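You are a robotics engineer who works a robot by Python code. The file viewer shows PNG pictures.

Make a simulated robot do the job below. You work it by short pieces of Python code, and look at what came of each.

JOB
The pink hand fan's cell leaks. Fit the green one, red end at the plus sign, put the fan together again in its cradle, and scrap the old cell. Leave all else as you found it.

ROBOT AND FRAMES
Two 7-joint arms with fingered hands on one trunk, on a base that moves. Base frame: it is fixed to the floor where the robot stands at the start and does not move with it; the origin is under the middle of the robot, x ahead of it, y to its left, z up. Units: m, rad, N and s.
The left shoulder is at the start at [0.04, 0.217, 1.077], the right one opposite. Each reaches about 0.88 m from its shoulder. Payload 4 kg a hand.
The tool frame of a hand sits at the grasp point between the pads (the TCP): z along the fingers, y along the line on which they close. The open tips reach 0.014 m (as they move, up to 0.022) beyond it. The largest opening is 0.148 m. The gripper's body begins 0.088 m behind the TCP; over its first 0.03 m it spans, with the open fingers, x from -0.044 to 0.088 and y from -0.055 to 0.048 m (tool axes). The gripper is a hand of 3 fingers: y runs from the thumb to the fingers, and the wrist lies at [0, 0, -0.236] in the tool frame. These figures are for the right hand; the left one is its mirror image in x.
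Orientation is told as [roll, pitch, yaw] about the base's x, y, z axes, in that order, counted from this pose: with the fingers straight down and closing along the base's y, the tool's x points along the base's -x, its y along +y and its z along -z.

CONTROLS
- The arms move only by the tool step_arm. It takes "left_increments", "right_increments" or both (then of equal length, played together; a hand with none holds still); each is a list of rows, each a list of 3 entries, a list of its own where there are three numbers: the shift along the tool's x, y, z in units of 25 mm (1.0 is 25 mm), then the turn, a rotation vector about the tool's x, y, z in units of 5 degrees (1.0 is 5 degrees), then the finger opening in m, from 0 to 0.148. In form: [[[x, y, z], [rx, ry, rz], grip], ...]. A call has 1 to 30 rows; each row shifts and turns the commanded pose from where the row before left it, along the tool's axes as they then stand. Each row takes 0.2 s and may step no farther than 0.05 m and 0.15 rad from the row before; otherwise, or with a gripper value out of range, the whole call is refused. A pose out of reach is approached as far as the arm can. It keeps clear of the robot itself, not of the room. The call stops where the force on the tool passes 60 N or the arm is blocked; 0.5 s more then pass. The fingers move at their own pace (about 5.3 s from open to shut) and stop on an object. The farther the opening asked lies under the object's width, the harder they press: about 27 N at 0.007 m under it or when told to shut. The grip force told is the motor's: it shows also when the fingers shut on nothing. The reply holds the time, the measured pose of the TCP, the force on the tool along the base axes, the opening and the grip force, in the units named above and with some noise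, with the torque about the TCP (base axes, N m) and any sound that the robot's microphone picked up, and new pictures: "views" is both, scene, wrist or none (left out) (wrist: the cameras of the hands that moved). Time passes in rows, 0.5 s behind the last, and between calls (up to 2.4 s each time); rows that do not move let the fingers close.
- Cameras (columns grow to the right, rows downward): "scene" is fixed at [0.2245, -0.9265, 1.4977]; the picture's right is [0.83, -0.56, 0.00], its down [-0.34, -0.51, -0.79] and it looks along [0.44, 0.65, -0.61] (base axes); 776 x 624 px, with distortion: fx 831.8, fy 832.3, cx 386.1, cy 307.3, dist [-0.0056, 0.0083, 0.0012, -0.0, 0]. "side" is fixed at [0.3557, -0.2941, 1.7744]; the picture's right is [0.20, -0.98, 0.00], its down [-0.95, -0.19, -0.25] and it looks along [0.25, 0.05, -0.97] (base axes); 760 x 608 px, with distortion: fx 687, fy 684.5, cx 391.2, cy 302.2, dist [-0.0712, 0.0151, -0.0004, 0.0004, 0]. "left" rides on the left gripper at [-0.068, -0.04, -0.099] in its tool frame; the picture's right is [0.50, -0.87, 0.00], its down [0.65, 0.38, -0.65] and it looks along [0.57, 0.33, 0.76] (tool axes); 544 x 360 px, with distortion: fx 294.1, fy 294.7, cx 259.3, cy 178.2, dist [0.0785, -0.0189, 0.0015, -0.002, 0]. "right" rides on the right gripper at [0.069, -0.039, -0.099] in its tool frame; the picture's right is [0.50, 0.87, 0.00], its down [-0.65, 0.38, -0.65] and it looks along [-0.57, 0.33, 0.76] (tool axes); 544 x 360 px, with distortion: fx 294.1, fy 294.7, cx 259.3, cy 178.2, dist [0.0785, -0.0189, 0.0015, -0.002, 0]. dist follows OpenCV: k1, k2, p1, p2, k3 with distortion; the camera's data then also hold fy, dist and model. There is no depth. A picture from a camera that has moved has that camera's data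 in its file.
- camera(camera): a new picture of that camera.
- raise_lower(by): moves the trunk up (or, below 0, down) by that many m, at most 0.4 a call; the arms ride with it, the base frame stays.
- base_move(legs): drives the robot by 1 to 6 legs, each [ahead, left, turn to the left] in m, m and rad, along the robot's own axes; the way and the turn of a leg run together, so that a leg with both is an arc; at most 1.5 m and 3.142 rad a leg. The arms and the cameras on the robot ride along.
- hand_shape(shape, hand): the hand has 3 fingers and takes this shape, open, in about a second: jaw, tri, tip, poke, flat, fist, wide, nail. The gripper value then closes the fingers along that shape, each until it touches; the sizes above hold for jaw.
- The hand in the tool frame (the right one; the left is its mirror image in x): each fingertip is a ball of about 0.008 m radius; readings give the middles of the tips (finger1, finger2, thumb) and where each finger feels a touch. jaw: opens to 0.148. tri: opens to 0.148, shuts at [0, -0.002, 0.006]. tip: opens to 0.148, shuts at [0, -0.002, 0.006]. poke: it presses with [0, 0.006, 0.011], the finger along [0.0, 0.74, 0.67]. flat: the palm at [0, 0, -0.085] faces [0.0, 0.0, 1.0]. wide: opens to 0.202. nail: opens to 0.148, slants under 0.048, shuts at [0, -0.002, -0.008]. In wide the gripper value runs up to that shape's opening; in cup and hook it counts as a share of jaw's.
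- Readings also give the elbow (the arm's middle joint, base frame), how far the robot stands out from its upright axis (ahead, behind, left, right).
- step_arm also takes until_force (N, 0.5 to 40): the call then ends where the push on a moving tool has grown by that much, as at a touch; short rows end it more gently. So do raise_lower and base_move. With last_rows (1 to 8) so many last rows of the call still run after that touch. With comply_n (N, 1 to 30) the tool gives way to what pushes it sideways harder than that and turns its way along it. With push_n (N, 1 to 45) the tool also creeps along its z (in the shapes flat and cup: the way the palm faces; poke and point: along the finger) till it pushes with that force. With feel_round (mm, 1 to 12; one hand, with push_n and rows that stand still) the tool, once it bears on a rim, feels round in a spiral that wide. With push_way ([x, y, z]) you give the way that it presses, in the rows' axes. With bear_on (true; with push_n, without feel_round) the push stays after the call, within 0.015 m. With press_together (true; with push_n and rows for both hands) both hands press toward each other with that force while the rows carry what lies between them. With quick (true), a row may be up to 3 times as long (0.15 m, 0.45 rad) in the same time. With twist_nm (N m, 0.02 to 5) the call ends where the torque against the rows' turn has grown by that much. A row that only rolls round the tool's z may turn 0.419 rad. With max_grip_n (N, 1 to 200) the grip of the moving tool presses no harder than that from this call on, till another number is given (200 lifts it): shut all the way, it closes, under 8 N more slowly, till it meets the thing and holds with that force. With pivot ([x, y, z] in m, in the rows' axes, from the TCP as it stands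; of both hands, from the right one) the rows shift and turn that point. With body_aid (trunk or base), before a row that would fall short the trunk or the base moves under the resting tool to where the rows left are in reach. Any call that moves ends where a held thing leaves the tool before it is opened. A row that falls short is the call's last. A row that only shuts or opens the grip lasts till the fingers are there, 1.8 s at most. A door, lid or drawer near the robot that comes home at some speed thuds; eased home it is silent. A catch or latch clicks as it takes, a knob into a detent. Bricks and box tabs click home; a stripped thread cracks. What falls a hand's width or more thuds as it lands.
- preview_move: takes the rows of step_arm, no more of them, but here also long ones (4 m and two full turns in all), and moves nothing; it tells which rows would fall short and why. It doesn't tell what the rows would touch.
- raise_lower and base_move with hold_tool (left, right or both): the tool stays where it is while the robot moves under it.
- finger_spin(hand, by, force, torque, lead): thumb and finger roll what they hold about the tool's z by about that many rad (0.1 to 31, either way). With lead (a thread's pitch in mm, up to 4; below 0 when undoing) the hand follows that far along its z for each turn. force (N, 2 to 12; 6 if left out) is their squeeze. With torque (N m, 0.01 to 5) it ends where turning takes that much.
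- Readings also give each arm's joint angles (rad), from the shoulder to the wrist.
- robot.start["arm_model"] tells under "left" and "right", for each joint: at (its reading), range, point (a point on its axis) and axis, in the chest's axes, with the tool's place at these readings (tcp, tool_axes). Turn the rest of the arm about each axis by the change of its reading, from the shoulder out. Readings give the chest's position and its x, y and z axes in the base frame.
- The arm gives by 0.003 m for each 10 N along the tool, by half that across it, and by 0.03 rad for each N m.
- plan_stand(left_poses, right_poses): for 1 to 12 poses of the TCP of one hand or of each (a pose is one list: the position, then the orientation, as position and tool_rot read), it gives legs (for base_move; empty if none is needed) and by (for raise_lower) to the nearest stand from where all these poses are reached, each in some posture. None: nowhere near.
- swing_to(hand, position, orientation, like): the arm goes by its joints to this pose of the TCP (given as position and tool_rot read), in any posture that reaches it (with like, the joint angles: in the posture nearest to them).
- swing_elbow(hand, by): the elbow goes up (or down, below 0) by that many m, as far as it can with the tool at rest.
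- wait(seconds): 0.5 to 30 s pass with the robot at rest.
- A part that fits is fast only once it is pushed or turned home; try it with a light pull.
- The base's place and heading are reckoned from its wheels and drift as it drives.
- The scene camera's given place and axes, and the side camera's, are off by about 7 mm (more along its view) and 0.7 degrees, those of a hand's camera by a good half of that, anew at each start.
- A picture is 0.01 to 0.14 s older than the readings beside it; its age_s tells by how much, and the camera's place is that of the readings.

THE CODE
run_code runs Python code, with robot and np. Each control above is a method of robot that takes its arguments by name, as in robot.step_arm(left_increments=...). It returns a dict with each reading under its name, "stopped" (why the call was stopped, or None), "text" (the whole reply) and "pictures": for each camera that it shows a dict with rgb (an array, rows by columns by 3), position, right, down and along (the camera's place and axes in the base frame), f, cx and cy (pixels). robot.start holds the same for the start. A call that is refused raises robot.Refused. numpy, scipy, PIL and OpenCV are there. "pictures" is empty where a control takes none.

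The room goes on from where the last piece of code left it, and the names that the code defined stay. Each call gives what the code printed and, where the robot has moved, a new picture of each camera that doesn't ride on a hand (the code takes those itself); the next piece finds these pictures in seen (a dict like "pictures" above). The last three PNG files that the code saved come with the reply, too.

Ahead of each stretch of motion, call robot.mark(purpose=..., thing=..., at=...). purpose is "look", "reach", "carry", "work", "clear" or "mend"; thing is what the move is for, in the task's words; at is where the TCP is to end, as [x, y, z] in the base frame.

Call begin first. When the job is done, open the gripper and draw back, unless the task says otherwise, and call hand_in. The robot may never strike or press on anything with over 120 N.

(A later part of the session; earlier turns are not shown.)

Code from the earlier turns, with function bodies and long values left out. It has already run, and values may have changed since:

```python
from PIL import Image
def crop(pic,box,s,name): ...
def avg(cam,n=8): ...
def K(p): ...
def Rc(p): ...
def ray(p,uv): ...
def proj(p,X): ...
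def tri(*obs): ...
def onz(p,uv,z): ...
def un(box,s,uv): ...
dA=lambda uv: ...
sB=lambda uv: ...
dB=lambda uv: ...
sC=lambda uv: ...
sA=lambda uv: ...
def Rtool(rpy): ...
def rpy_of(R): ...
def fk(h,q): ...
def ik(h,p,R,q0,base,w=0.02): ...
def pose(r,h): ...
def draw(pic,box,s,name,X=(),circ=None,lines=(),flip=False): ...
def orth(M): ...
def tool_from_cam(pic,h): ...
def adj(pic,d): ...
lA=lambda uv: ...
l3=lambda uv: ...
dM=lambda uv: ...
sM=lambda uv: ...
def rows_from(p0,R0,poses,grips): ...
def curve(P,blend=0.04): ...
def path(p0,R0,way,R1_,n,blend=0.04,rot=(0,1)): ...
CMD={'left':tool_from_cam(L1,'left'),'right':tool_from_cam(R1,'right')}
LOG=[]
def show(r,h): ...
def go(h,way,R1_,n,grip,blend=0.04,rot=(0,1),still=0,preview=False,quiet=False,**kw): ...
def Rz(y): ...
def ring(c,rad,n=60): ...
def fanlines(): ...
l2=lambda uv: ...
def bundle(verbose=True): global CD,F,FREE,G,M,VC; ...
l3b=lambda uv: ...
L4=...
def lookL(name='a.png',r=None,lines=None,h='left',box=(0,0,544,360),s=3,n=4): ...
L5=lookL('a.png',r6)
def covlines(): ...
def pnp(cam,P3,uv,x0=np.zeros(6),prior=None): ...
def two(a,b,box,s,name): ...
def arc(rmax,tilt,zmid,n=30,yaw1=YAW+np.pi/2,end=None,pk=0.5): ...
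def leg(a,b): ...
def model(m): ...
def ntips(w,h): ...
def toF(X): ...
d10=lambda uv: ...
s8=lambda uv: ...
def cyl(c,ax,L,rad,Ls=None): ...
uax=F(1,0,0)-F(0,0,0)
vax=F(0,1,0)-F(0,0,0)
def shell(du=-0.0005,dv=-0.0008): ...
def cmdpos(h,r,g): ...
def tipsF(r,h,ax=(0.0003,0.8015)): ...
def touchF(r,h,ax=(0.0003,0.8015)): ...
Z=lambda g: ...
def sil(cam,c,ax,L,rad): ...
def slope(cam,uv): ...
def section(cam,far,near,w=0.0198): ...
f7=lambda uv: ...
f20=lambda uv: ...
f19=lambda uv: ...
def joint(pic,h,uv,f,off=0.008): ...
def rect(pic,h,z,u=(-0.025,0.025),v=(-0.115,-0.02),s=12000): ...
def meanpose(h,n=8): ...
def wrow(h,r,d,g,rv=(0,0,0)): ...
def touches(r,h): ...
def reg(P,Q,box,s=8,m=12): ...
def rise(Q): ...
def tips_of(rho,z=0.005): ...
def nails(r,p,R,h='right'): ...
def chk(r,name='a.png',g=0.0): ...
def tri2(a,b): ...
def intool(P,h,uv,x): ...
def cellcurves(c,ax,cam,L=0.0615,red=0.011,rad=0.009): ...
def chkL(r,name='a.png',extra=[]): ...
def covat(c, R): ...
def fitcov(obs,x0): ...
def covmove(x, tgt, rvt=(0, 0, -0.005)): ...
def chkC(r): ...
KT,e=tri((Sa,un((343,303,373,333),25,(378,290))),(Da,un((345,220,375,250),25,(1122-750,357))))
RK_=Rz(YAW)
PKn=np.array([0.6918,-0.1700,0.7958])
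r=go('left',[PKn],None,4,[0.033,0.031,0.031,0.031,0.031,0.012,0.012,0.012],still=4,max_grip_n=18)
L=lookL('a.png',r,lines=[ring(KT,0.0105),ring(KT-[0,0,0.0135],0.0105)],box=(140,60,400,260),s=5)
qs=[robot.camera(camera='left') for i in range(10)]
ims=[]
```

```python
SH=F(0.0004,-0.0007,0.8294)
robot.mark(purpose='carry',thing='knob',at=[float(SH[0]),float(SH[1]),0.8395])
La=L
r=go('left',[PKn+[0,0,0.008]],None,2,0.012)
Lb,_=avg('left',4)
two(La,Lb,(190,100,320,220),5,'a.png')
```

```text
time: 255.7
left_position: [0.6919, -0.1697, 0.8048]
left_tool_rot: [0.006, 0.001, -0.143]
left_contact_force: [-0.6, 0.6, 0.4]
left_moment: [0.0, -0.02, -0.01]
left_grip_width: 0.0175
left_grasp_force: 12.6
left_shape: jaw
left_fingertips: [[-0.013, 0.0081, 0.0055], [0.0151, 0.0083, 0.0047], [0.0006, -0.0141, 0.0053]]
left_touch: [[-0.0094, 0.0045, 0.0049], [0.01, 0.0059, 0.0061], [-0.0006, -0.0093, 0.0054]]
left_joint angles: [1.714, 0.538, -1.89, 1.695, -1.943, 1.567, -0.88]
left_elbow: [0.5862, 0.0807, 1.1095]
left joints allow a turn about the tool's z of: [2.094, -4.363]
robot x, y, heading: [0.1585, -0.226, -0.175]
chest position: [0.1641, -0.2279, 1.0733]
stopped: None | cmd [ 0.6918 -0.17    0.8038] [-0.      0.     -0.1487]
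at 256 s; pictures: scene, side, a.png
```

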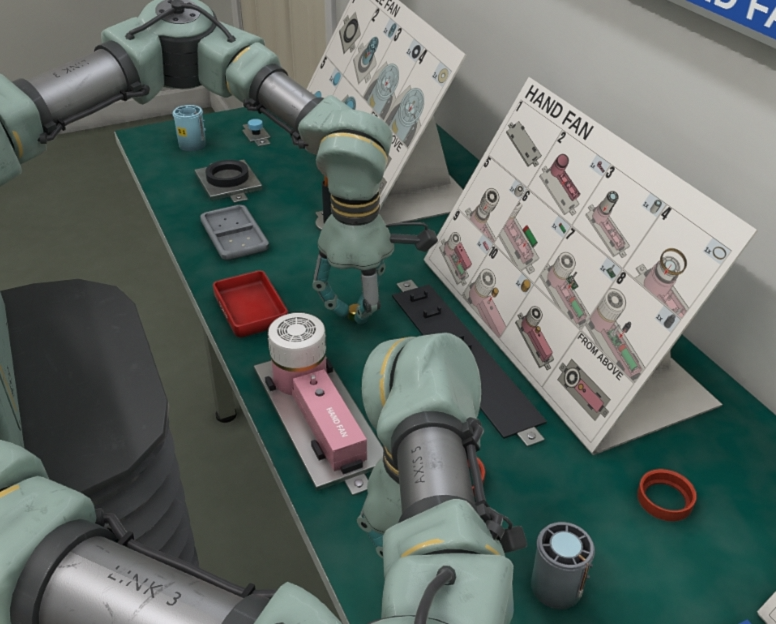

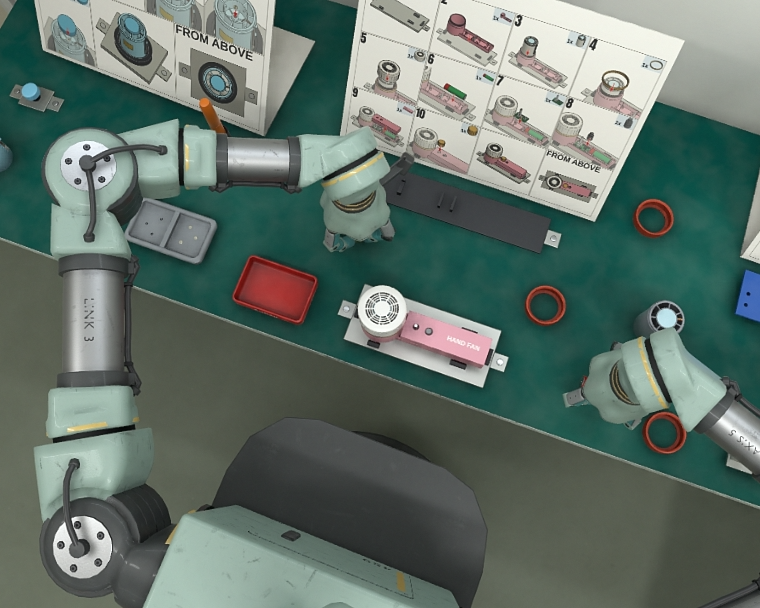

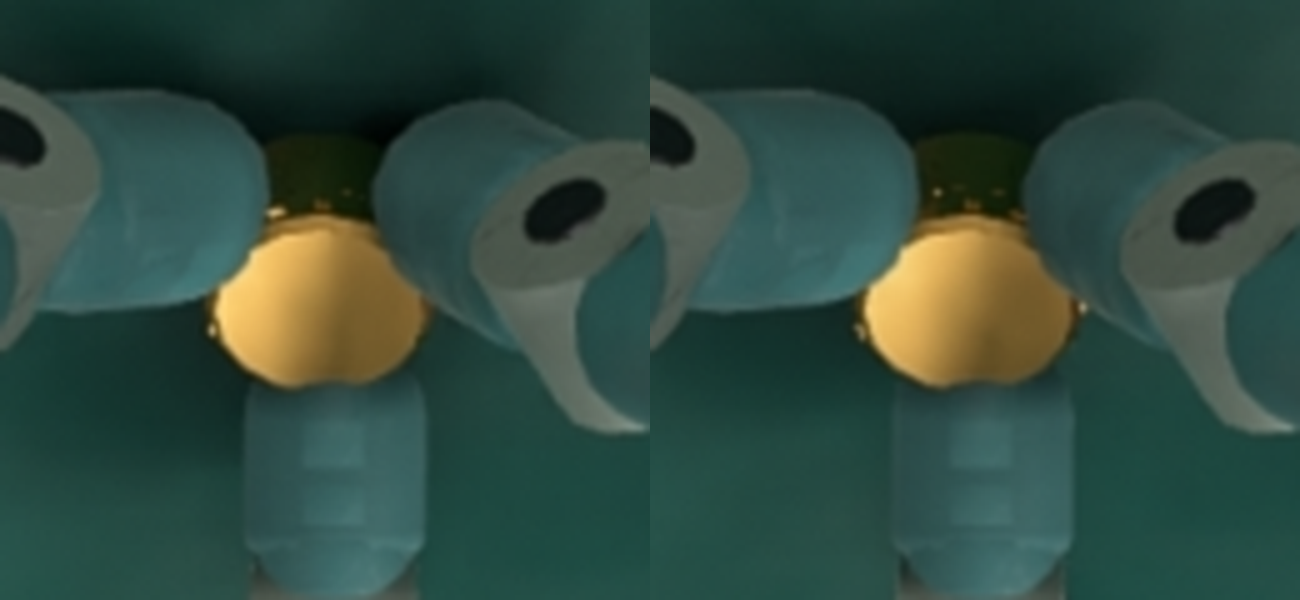

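```python
def intool(pic,uv,zt,h='left'):
    p,R=tool_from_cam(pic,h); c=adj(pic,CD[h])
    a=onz(c,uv,p[2]-zt); return R.T@(a-p),a
for nm,pic,uv,zt in (('now',Lb,un((190,100,320,220),5,(321,307)),0.0045),('L4',L4,un((190,100,320,220),4,(251,241)),0.004),('L5',L5,un((190,100,320,220),4,(755-520,248)),0.003)):
    t,a=intool(pic,uv,zt);print(nm,t,toF(a))
way=[F(0.108,0.118,0.85),F(0.035,0.015,0.897),F(0.0005,-0.003,0.895),F(0.0005,-0.003,0.869)]
ps=path(CMD['left'][0],RK_,way,RK_,60,0.03)
def clr(p):
    m=9
    for t,rad in (([-0.013,0.008,0.006],0.0085),([0.015,0.008,0.006],0.0085),([0,0.001,0.011],0.0125),([-0.03,0.018,-0.008],0.01),([0.03,0.018,-0.008],0.01)):
        x=toF(p+RK_@np.array(t)); dr=np.hypot(x[0],x[1]-0.0497)-0.033; dz=x[2]-0.8625
        m=min(m,(np.hypot(max(dr,0),max(dz,0)))-rad)
    return m
print(np.round([clr(p) for p,_ in ps],3))
if min(clr(p) for p,_ in ps)>0.004:
    r=go('left',way,None,13,0.012,blend=0.03,still=1)
    Lc=lookL('a.png',r,lines=fanlines()+[ring(SH,0.003),ring(SH-[0,0,0.0094],0.004)],box=(170,50,370,210),s=7,n=8)
```

```text
now [0.0019 0.0019 0.0045] [0.1118 0.1294 0.7998]
L4 [0.0006 0.0019 0.004 ] [-0.0011 -0.0021  0.835 ]
L5 [-0.      0.0036  0.003 ] [-0.0014  0.0031  0.8442]
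[0.083 0.083 0.082 0.081 0.08  0.08  0.079 0.078 0.076 0.074 0.072 0.07  0.067 0.064 0.061 0.057 0.054 0.05  0.046 0.043 0.039 0.036 0.032 0.029 0.026 0.023
 0.021 0.019 0.017 0.016 0.013 0.011 0.01  0.009 0.009 0.009 0.01  0.011 0.01  0.01  0.011 0.011 0.012 0.012 0.013 0.013 0.013 0.014 0.014 0.014 0.013 0.013
 0.012 0.01  0.009 0.007 0.006 0.006 0.005 0.005]
time: 258.6
left_position: [0.5593, -0.2803, 0.8695]
left_tool_rot: [-0.001, 0.002, -0.145]
left_contact_force: [0.2, -0.6, 0.3]
left_moment: [-0.03, 0.0, -0.01]
left_grip_width: 0.0175
left_grasp_force: 12.4
left_shape: jaw
left_fingertips: [[-0.013, 0.0081, 0.0055], [0.0151, 0.0083, 0.0047], [0.0006, -0.0141, 0.0053]]
left_touch: [[-0.009, 0.0044, 0.0045], [0.0098, 0.0062, 0.0064], [-0.0003, -0.0097, 0.0059]]
left_joint angles: [1.803, 0.293, -1.735, 1.972, -1.908, 1.672, -0.401]
left_elbow: [0.5931, -0.0033, 1.1487]
left joints allow a turn about the tool's z of: [2.618, -4.014]
robot x, y, heading: [0.1585, -0.226, -0.175]
chest position: [0.164, -0.2284, 1.0733]
stopped: None | cmd [ 0.5608 -0.2816  0.869 ] [-0.      0.     -0.1487]
tool by cam [ 0.5599 -0.2799  0.8703] [-0.001   0.0023 -0.1472]
at 259 s; pictures: scene, side, a.png
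```

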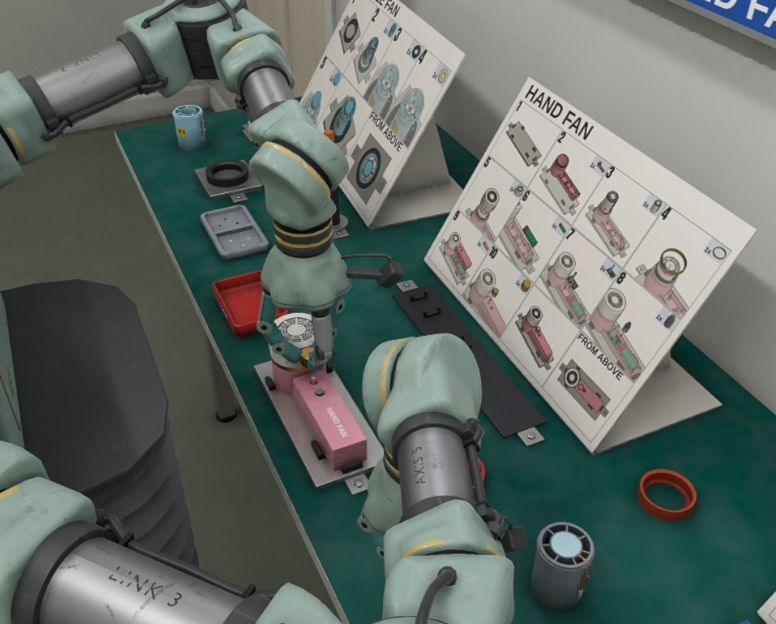

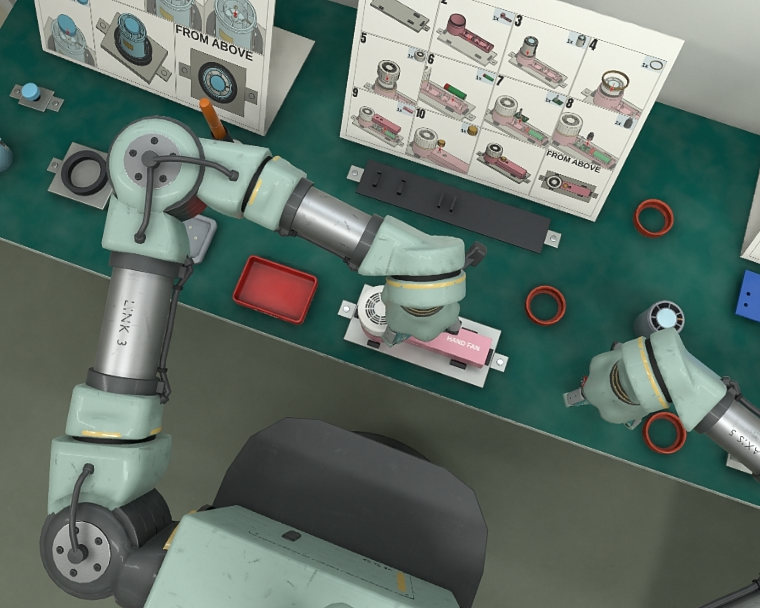

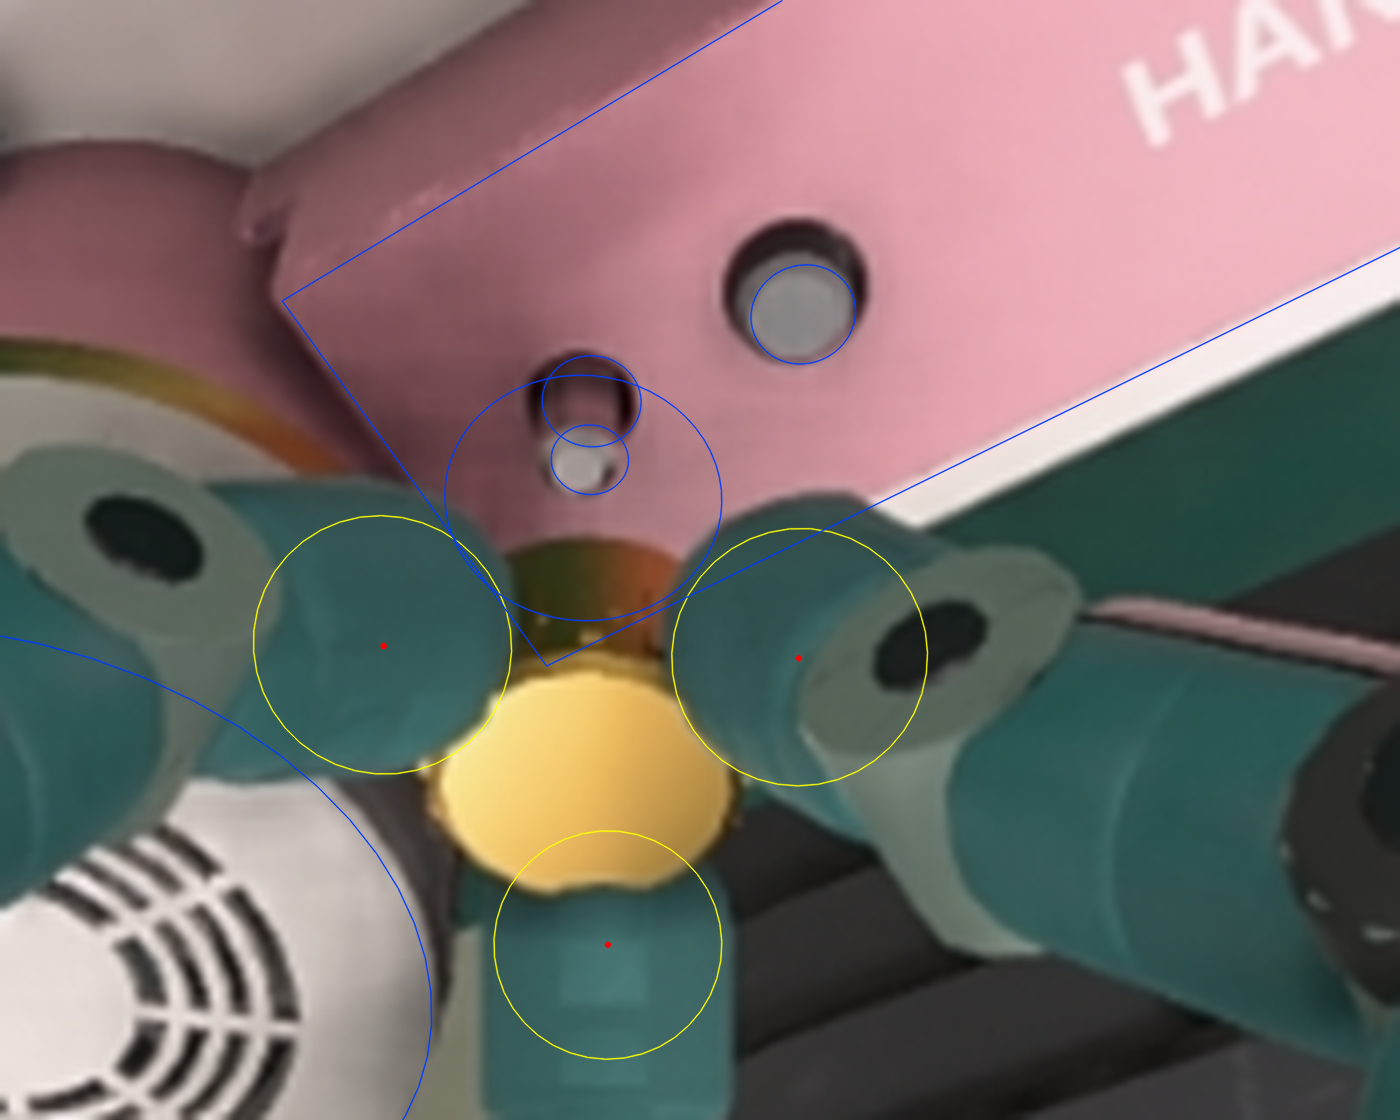

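```python
bx=(170,50,370,210)
p,R_=tool_from_cam(Lc,'left');c=adj(Lc,CD['left'])
for zt in (0.039,0.040,0.041):
    print('shaft',zt,toF(onz(c,un(bx,7,(577,464)),p[2]-zt))-toF(p))
for zt in (0.0485,0.0495,0.0505):
    print('hole',zt,toF(onz(c,un(bx,7,(581,402)),p[2]-zt))-toF(p), 'btn hole',toF(onz(c,un(bx,7,(796,287)),p[2]-zt))-toF(p))
for zt in (0.003,0.004,0.005):
    print('knob',zt,toF(onz(c,un(bx,7,(586,783)),p[2]-zt))-toF(p))
Sk,_=avg('scene',24);sc=adj(Sk,CD['scene'])
kc=onz(c,un(bx,7,(586,783)),p[2]-0.0045)
bs=(285,330,345,405)
draw(sc,bs,16,'b.png',(),None,[ring(kc,0.0105),ring(kc-[0,0,0.0135],0.0105),ring(SH,0.003)])
crop(Sk,bs,16,'a.png')
```

```text
shaft 0.039 [ 0.0021  0.0013 -0.039 ]
shaft 0.04 [ 0.0017  0.0016 -0.04  ]
shaft 0.041 [ 0.0012  0.0019 -0.041 ]
hole 0.0485 [ 0.0023  0.001  -0.0485] btn hole [ 0.0023 -0.0182 -0.0485]
hole 0.0495 [ 0.0018  0.0013 -0.0495] btn hole [ 0.0018 -0.018  -0.0495]
hole 0.0505 [ 0.0014  0.0016 -0.0505] btn hole [ 0.0014 -0.0179 -0.0505]
knob 0.003 [-0.001   0.0016 -0.003 ]
knob 0.004 [-0.0016  0.002  -0.004 ]
knob 0.005 [-0.0023  0.0024 -0.005 ]
at 259 s; pictures: b.png, a.png
```

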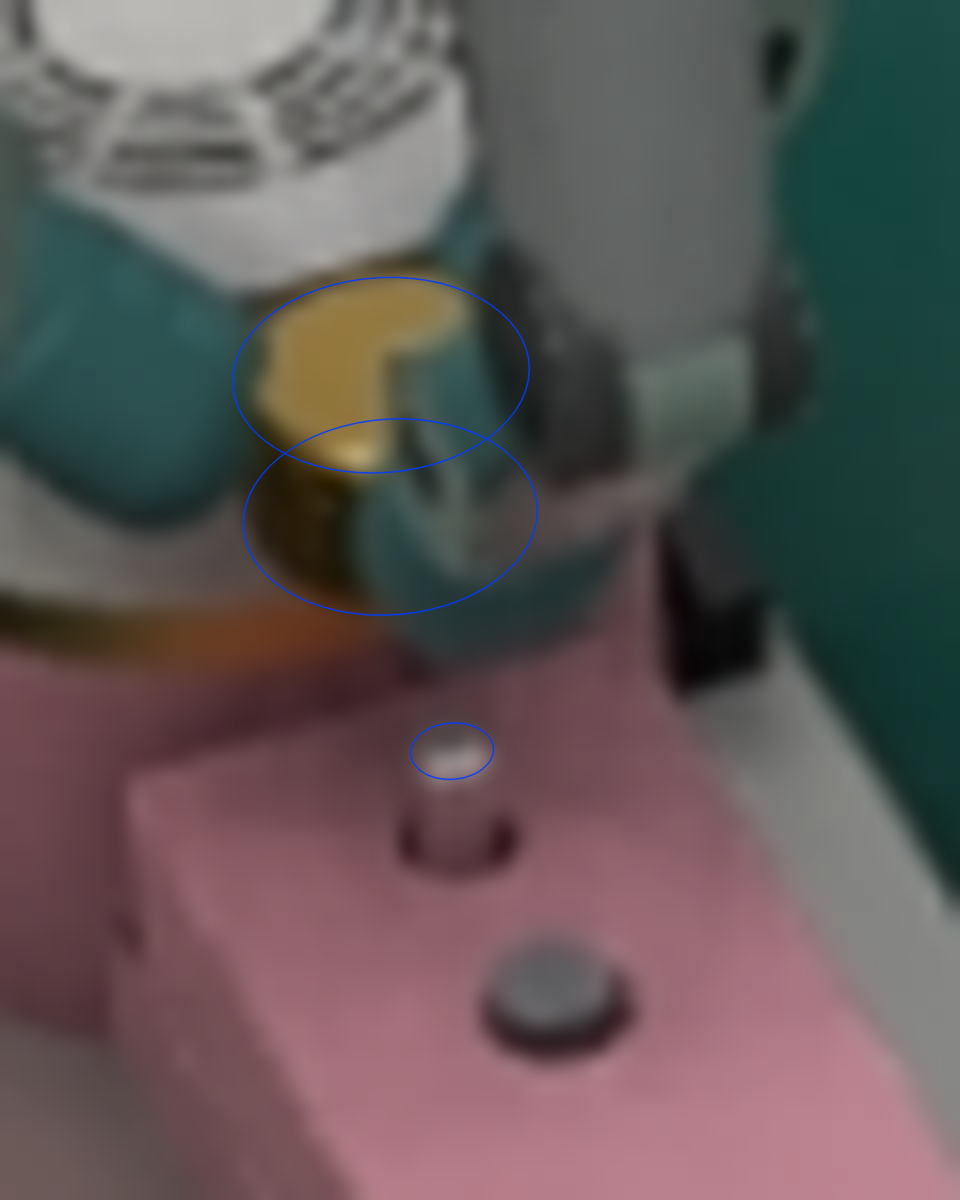

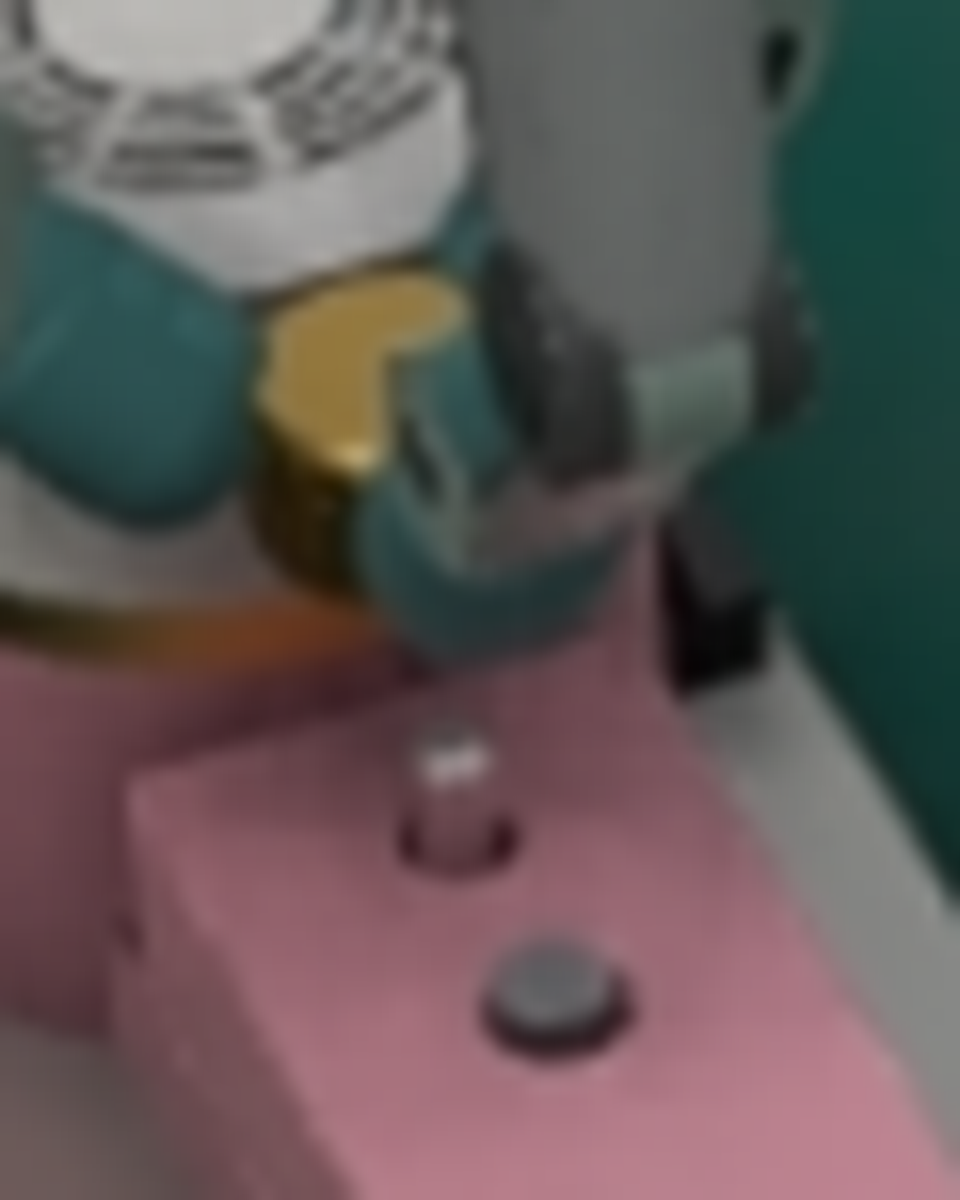

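```python
PS=CMD['left'][0]+0.0033*uax-0.0005*vax; PS[2]=0.851
r=go('left',[PS],None,3,0.012,still=1)
Ld=lookL('a.png',r,lines=[ring(SH,0.003),ring(SH-[0,0,0.0094],0.004)],box=bx,s=7,n=8)
Sk,_=avg('scene',24);sc=adj(Sk,CD['scene'])
p,R_=tool_from_cam(Ld,'left')
kz=r['left_position'][2]-0.004
draw(sc,bs,16,'b.png',(),None,[ring(np.r_[SH[:2],kz],0.0105),ring(np.r_[SH[:2],kz-0.0135],0.0105),ring(SH,0.003)])
```

```text
time: 259.5
left_position: [0.5616, -0.2814, 0.8515]
left_tool_rot: [-0.001, 0.004, -0.145]
left_contact_force: [0.4, 0.2, 0.1]
left_moment: [-0.03, 0.02, 0.01]
left_grip_width: 0.0175
left_grasp_force: 13.2
left_shape: jaw
left_fingertips: [[-0.013, 0.0081, 0.0055], [0.0151, 0.0083, 0.0047], [0.0006, -0.0141, 0.0053]]
left_touch: [[-0.0082, 0.0045, 0.0043], [0.0097, 0.0058, 0.0065], [0.0006, -0.0094, 0.0043]]
left_joint angles: [1.77, 0.286, -1.758, 1.96, -1.936, 1.649, -0.394]
left_elbow: [0.5952, -0.0113, 1.1405]
left joints allow a turn about the tool's z of: [2.618, -4.014]
robot x, y, heading: [0.1585, -0.226, -0.175]
chest position: [0.1644, -0.2292, 1.0725]
stopped: None | cmd [ 0.564  -0.2826  0.851 ] [-0.      0.     -0.1487]
tool by cam [ 0.5617 -0.2828  0.8513] [-0.0004  0.0029 -0.1455]
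at 259 s; pictures: scene, side, a.png, b.png
```

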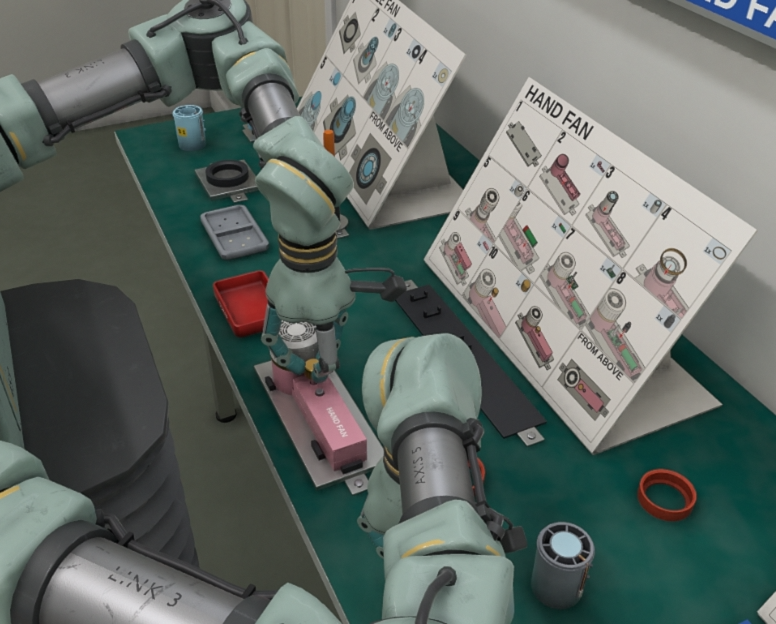

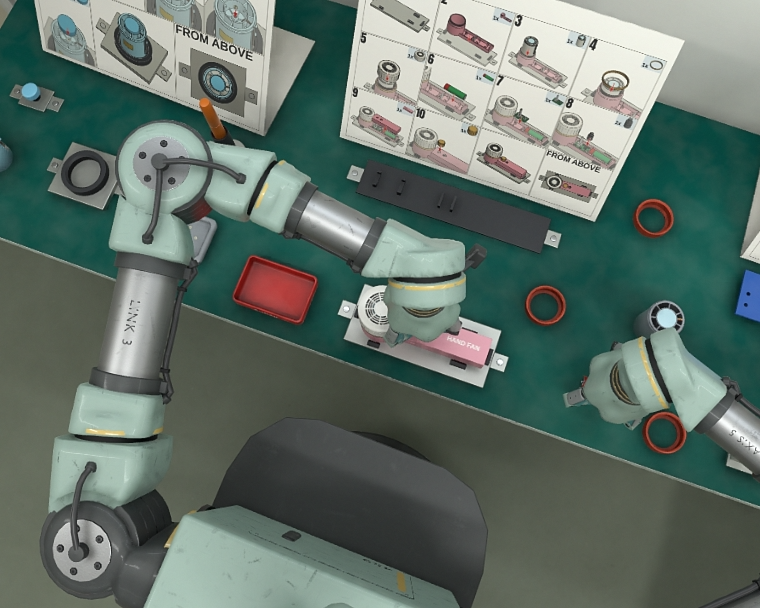

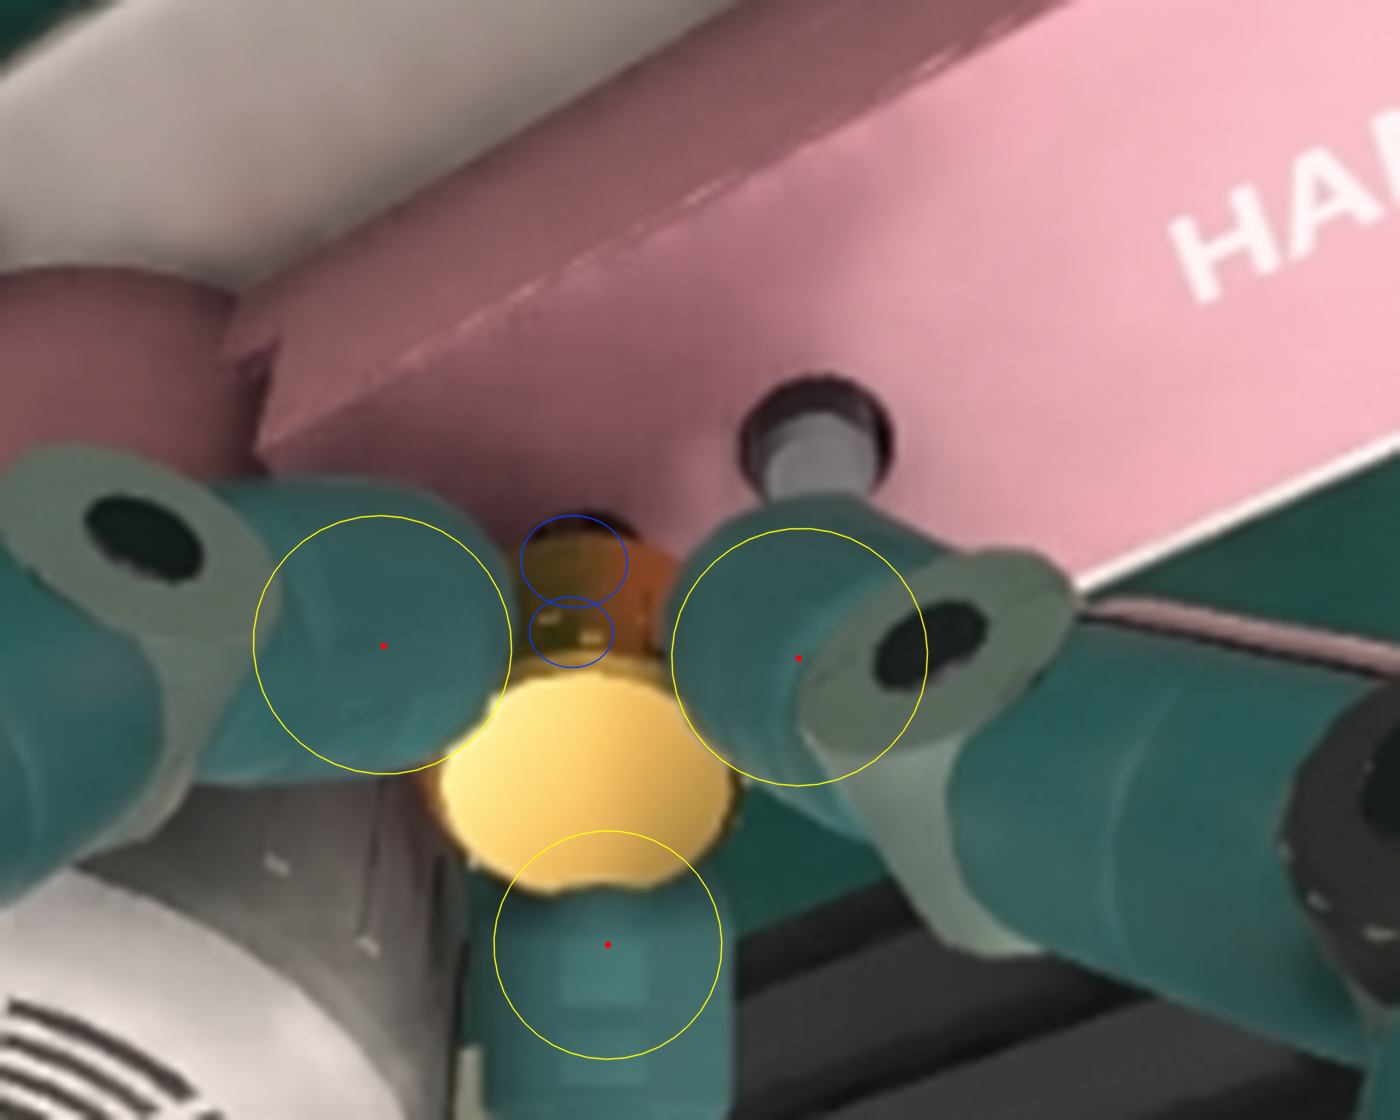

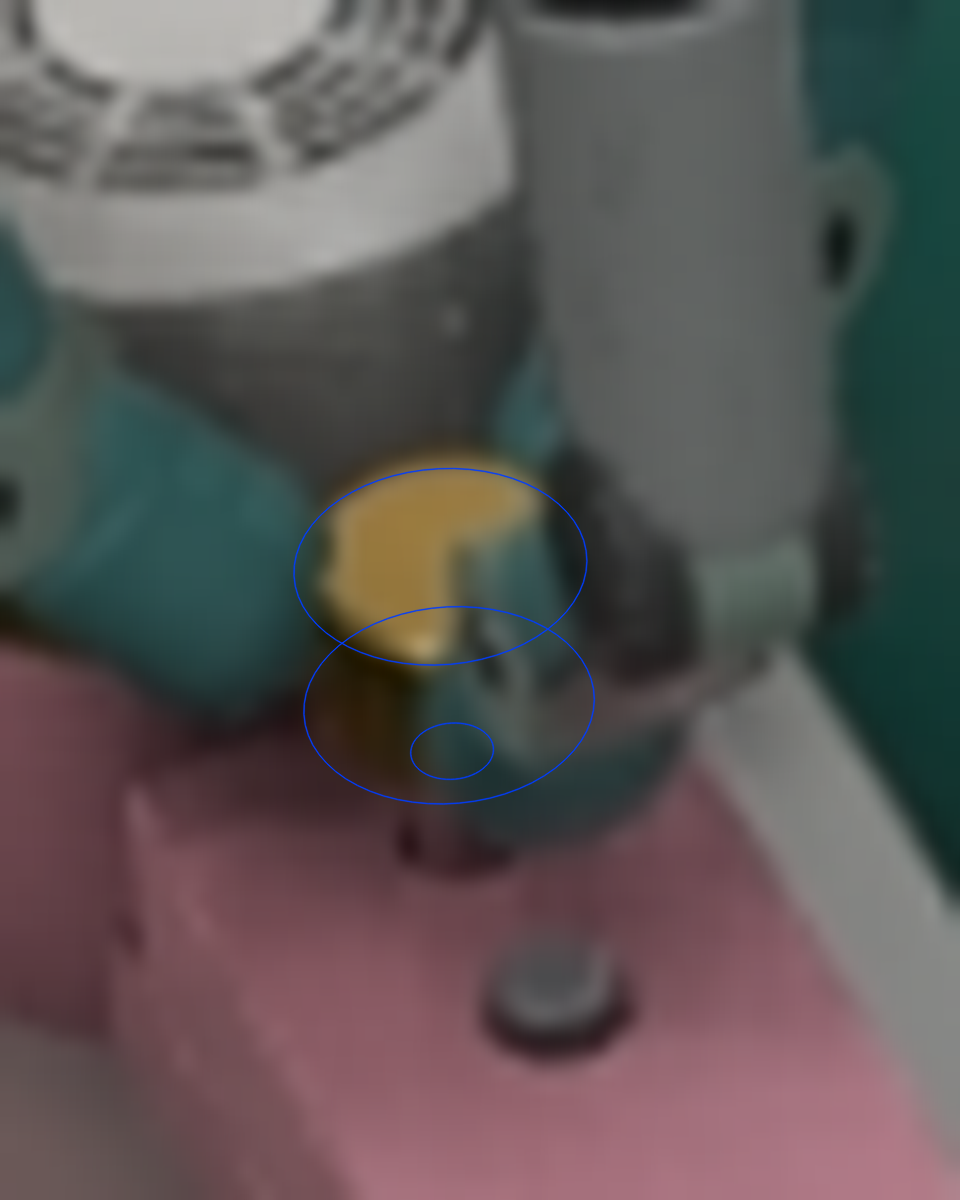

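```python
c=adj(Ld,CD['left'])
e=toF(onz(c,un(bx,7,(817,442)),p[2]-0.0315))-toF(p)+[0,0.0193,0]-[-0.0016,0.002,0]
print('residual',e)
d=np.clip(e[:2]*0.7,-0.001,0.001)
PS2=CMD['left'][0]+d[0]*uax+d[1]*vax
r=go('left',[np.r_[PS2[:2],0.8485],np.r_[PS2[:2],0.8385]],None,8,0.012,blend=0.002,until_force=5)
Le=lookL('a.png',r,lines=[ring(SH,0.003),ring(SH-[0,0,0.0094],0.004)],box=bx,s=7,n=8)
Sk,_=avg('scene',24);sc=adj(Sk,CD['scene'])
draw(sc,bs,16,'b.png',(),None,[ring(np.r_[SH[:2],0.835],0.0105),ring(np.r_[SH[:2],0.835-0.0135],0.0105)])
```

```text
residual [ 0.0002  0.0004 -0.0315]
time: 261.7
left_position: [0.5627, -0.2828, 0.8401]
left_tool_rot: [-0.001, 0.004, -0.145]
left_contact_force: [-1.0, -0.5, 2.8]
left_moment: [0.0, 0.05, -0.01]
left_grip_width: 0.0172
left_grasp_force: 15.9
left_shape: jaw
left_fingertips: [[-0.0125, 0.0084, 0.006], [0.0151, 0.0083, 0.0047], [0.0006, -0.0141, 0.0053]]
left_touch: [[-0.009, 0.0056, 0.0047], [0.0103, 0.0053, 0.0058], [0.0004, -0.009, 0.0053]]
left_joint angles: [1.747, 0.288, -1.773, 1.958, -1.957, 1.632, -0.387]
left_elbow: [0.599, -0.0088, 1.129]
left joints allow a turn about the tool's z of: [2.618, -4.014]
robot x, y, heading: [0.1584, -0.226, -0.175]
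chest position: [0.1639, -0.2292, 1.0726]
stopped: None | cmd [ 0.5642 -0.2823  0.8385] [-0.      0.     -0.1487]
tool by cam [ 0.5634 -0.2811  0.8397] [-0.0016  0.0043 -0.1456]
at 262 s; pictures: scene, side, a.png, b.png
```

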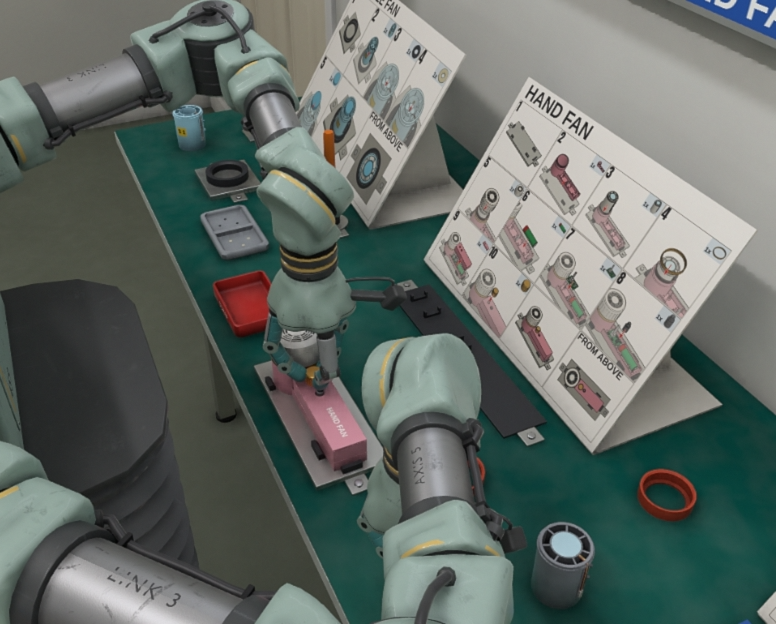

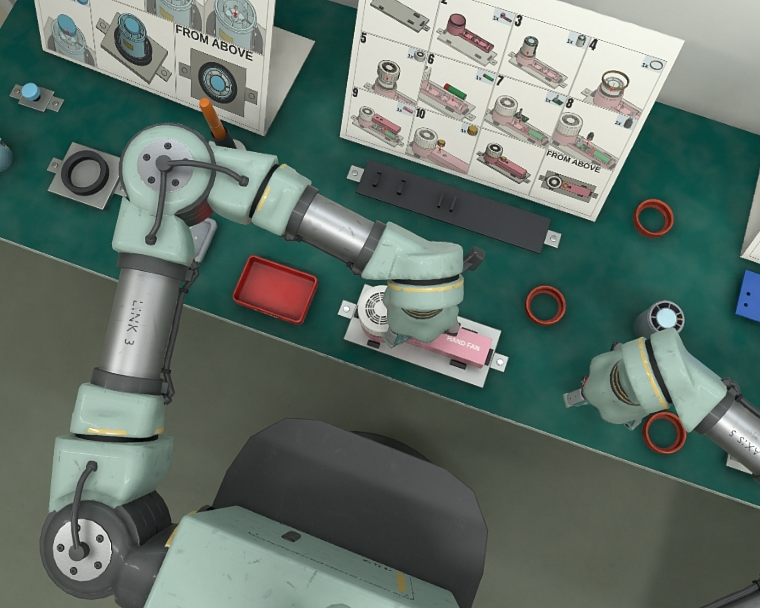

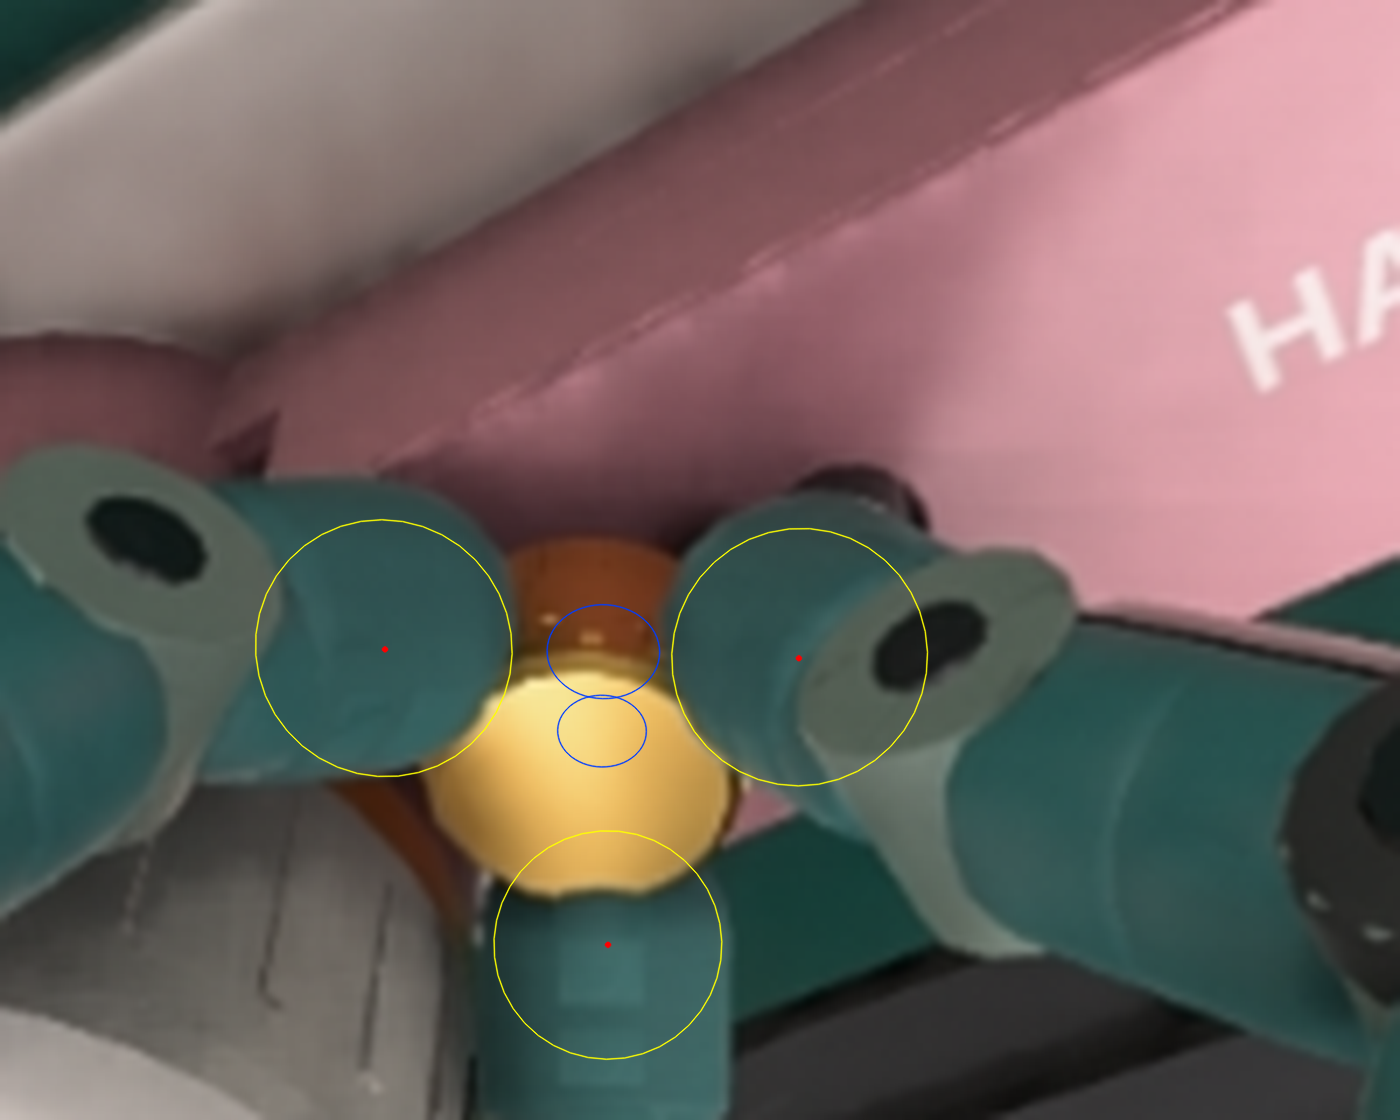

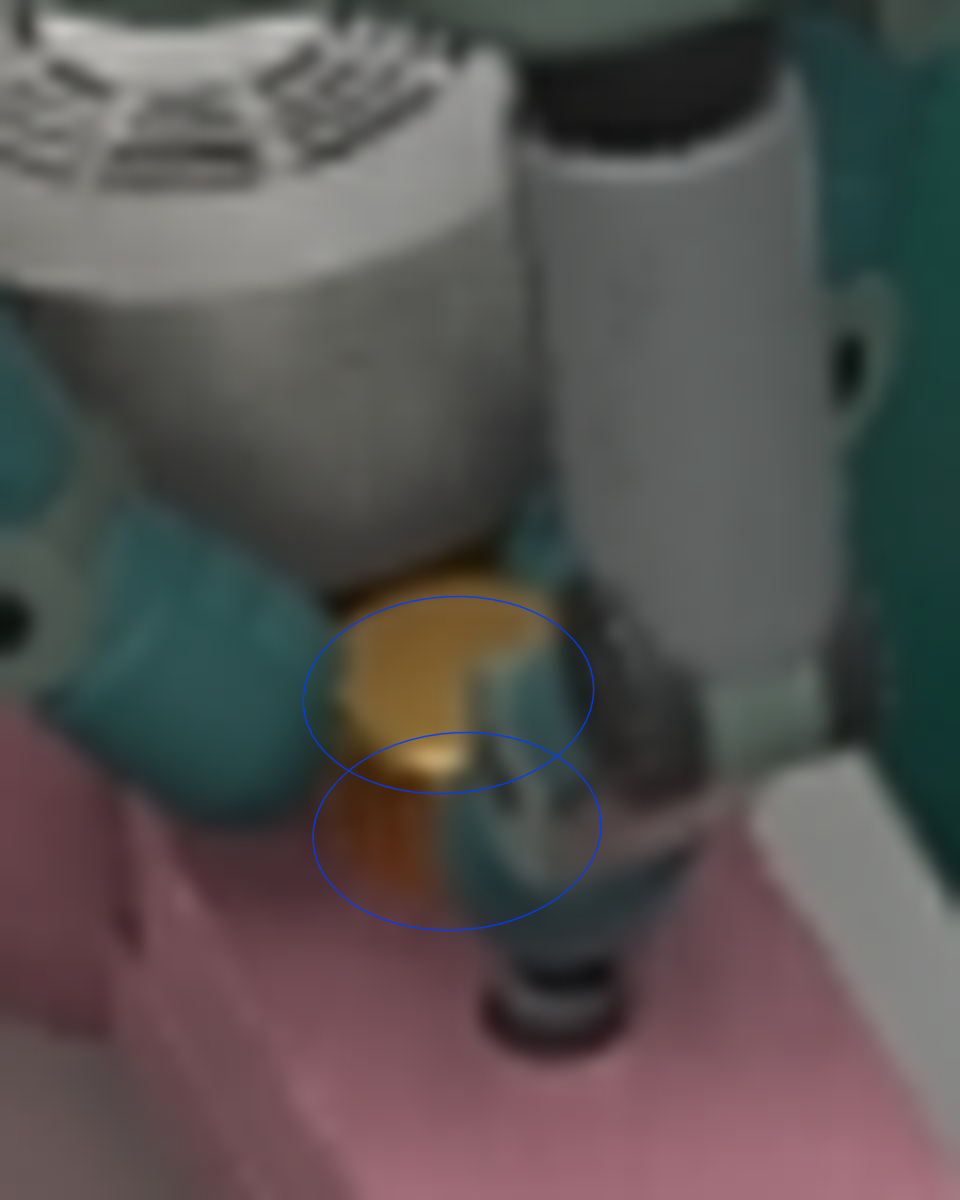

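```python
P0=CMD['left'][0].copy()
PT=P0-0.0018*uax+0.0012*vax
robot.mark(purpose='work',thing='knob',at=[float(PT[0]),float(PT[1]),0.848])
ps=[(P0+[0,0,0.001],RK_),(P0+[0,0,0.0015],RK_),(P0+[0,0,0.007],RK_),(np.r_[PT[:2],0.853],RK_)]+[(np.r_[PT[:2],0.8535],RK_)]*4
rows=rows_from(P0,RK_,ps,[0.024,0.024,0.024,0.024,0,0,0,0])
r=robot.step_arm(left_increments=rows,max_grip_n=22);LOG.append(r);CMD['left']=ps[-1];show(r,'left')
Lf=lookL('a.png',r,lines=[ring(np.r_[SH[:2],0.835],0.0105)],box=bx,s=6,n=6)
Sk,_=avg('scene',16);sc=adj(Sk,CD['scene'])
draw(sc,bs,12,'b.png',(),None,[ring(np.r_[SH[:2],0.835],0.0105),ring(np.r_[SH[:2],0.835-0.0135],0.0105)])
```

```text
time: 264.7
left_position: [0.5614, -0.2817, 0.8543]
left_tool_rot: [-0.001, 0.002, -0.145]
left_contact_force: [0.3, 0.1, 1.0]
left_mean force: [0.32, 0.06, 1.09]
left_moment: [0.0, 0.01, 0.01]
left_grip_width: 0.0
left_grasp_force: 2.9
left_shape: jaw
left_fingertips: [[-0.006, 0.0033, 0.0069], [0.007, 0.0038, 0.0071], [0.0, -0.0067, 0.007]]
left_joint angles: [1.775, 0.291, -1.756, 1.967, -1.934, 1.649, -0.393]
left_elbow: [0.5956, -0.0055, 1.1393]
left joints allow a turn about the tool's z of: [2.618, -4.014]
robot x, y, heading: [0.1585, -0.226, -0.175]
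chest position: [0.1642, -0.2292, 1.0726]
stopped: None | cmd [ 0.5626 -0.2808  0.8535] [ 0.      0.     -0.1487]
tool by cam [ 0.5623 -0.2801  0.8542] [-0.0002  0.0025 -0.146 ]
at 265 s; pictures: scene, side, a.png, b.png
```

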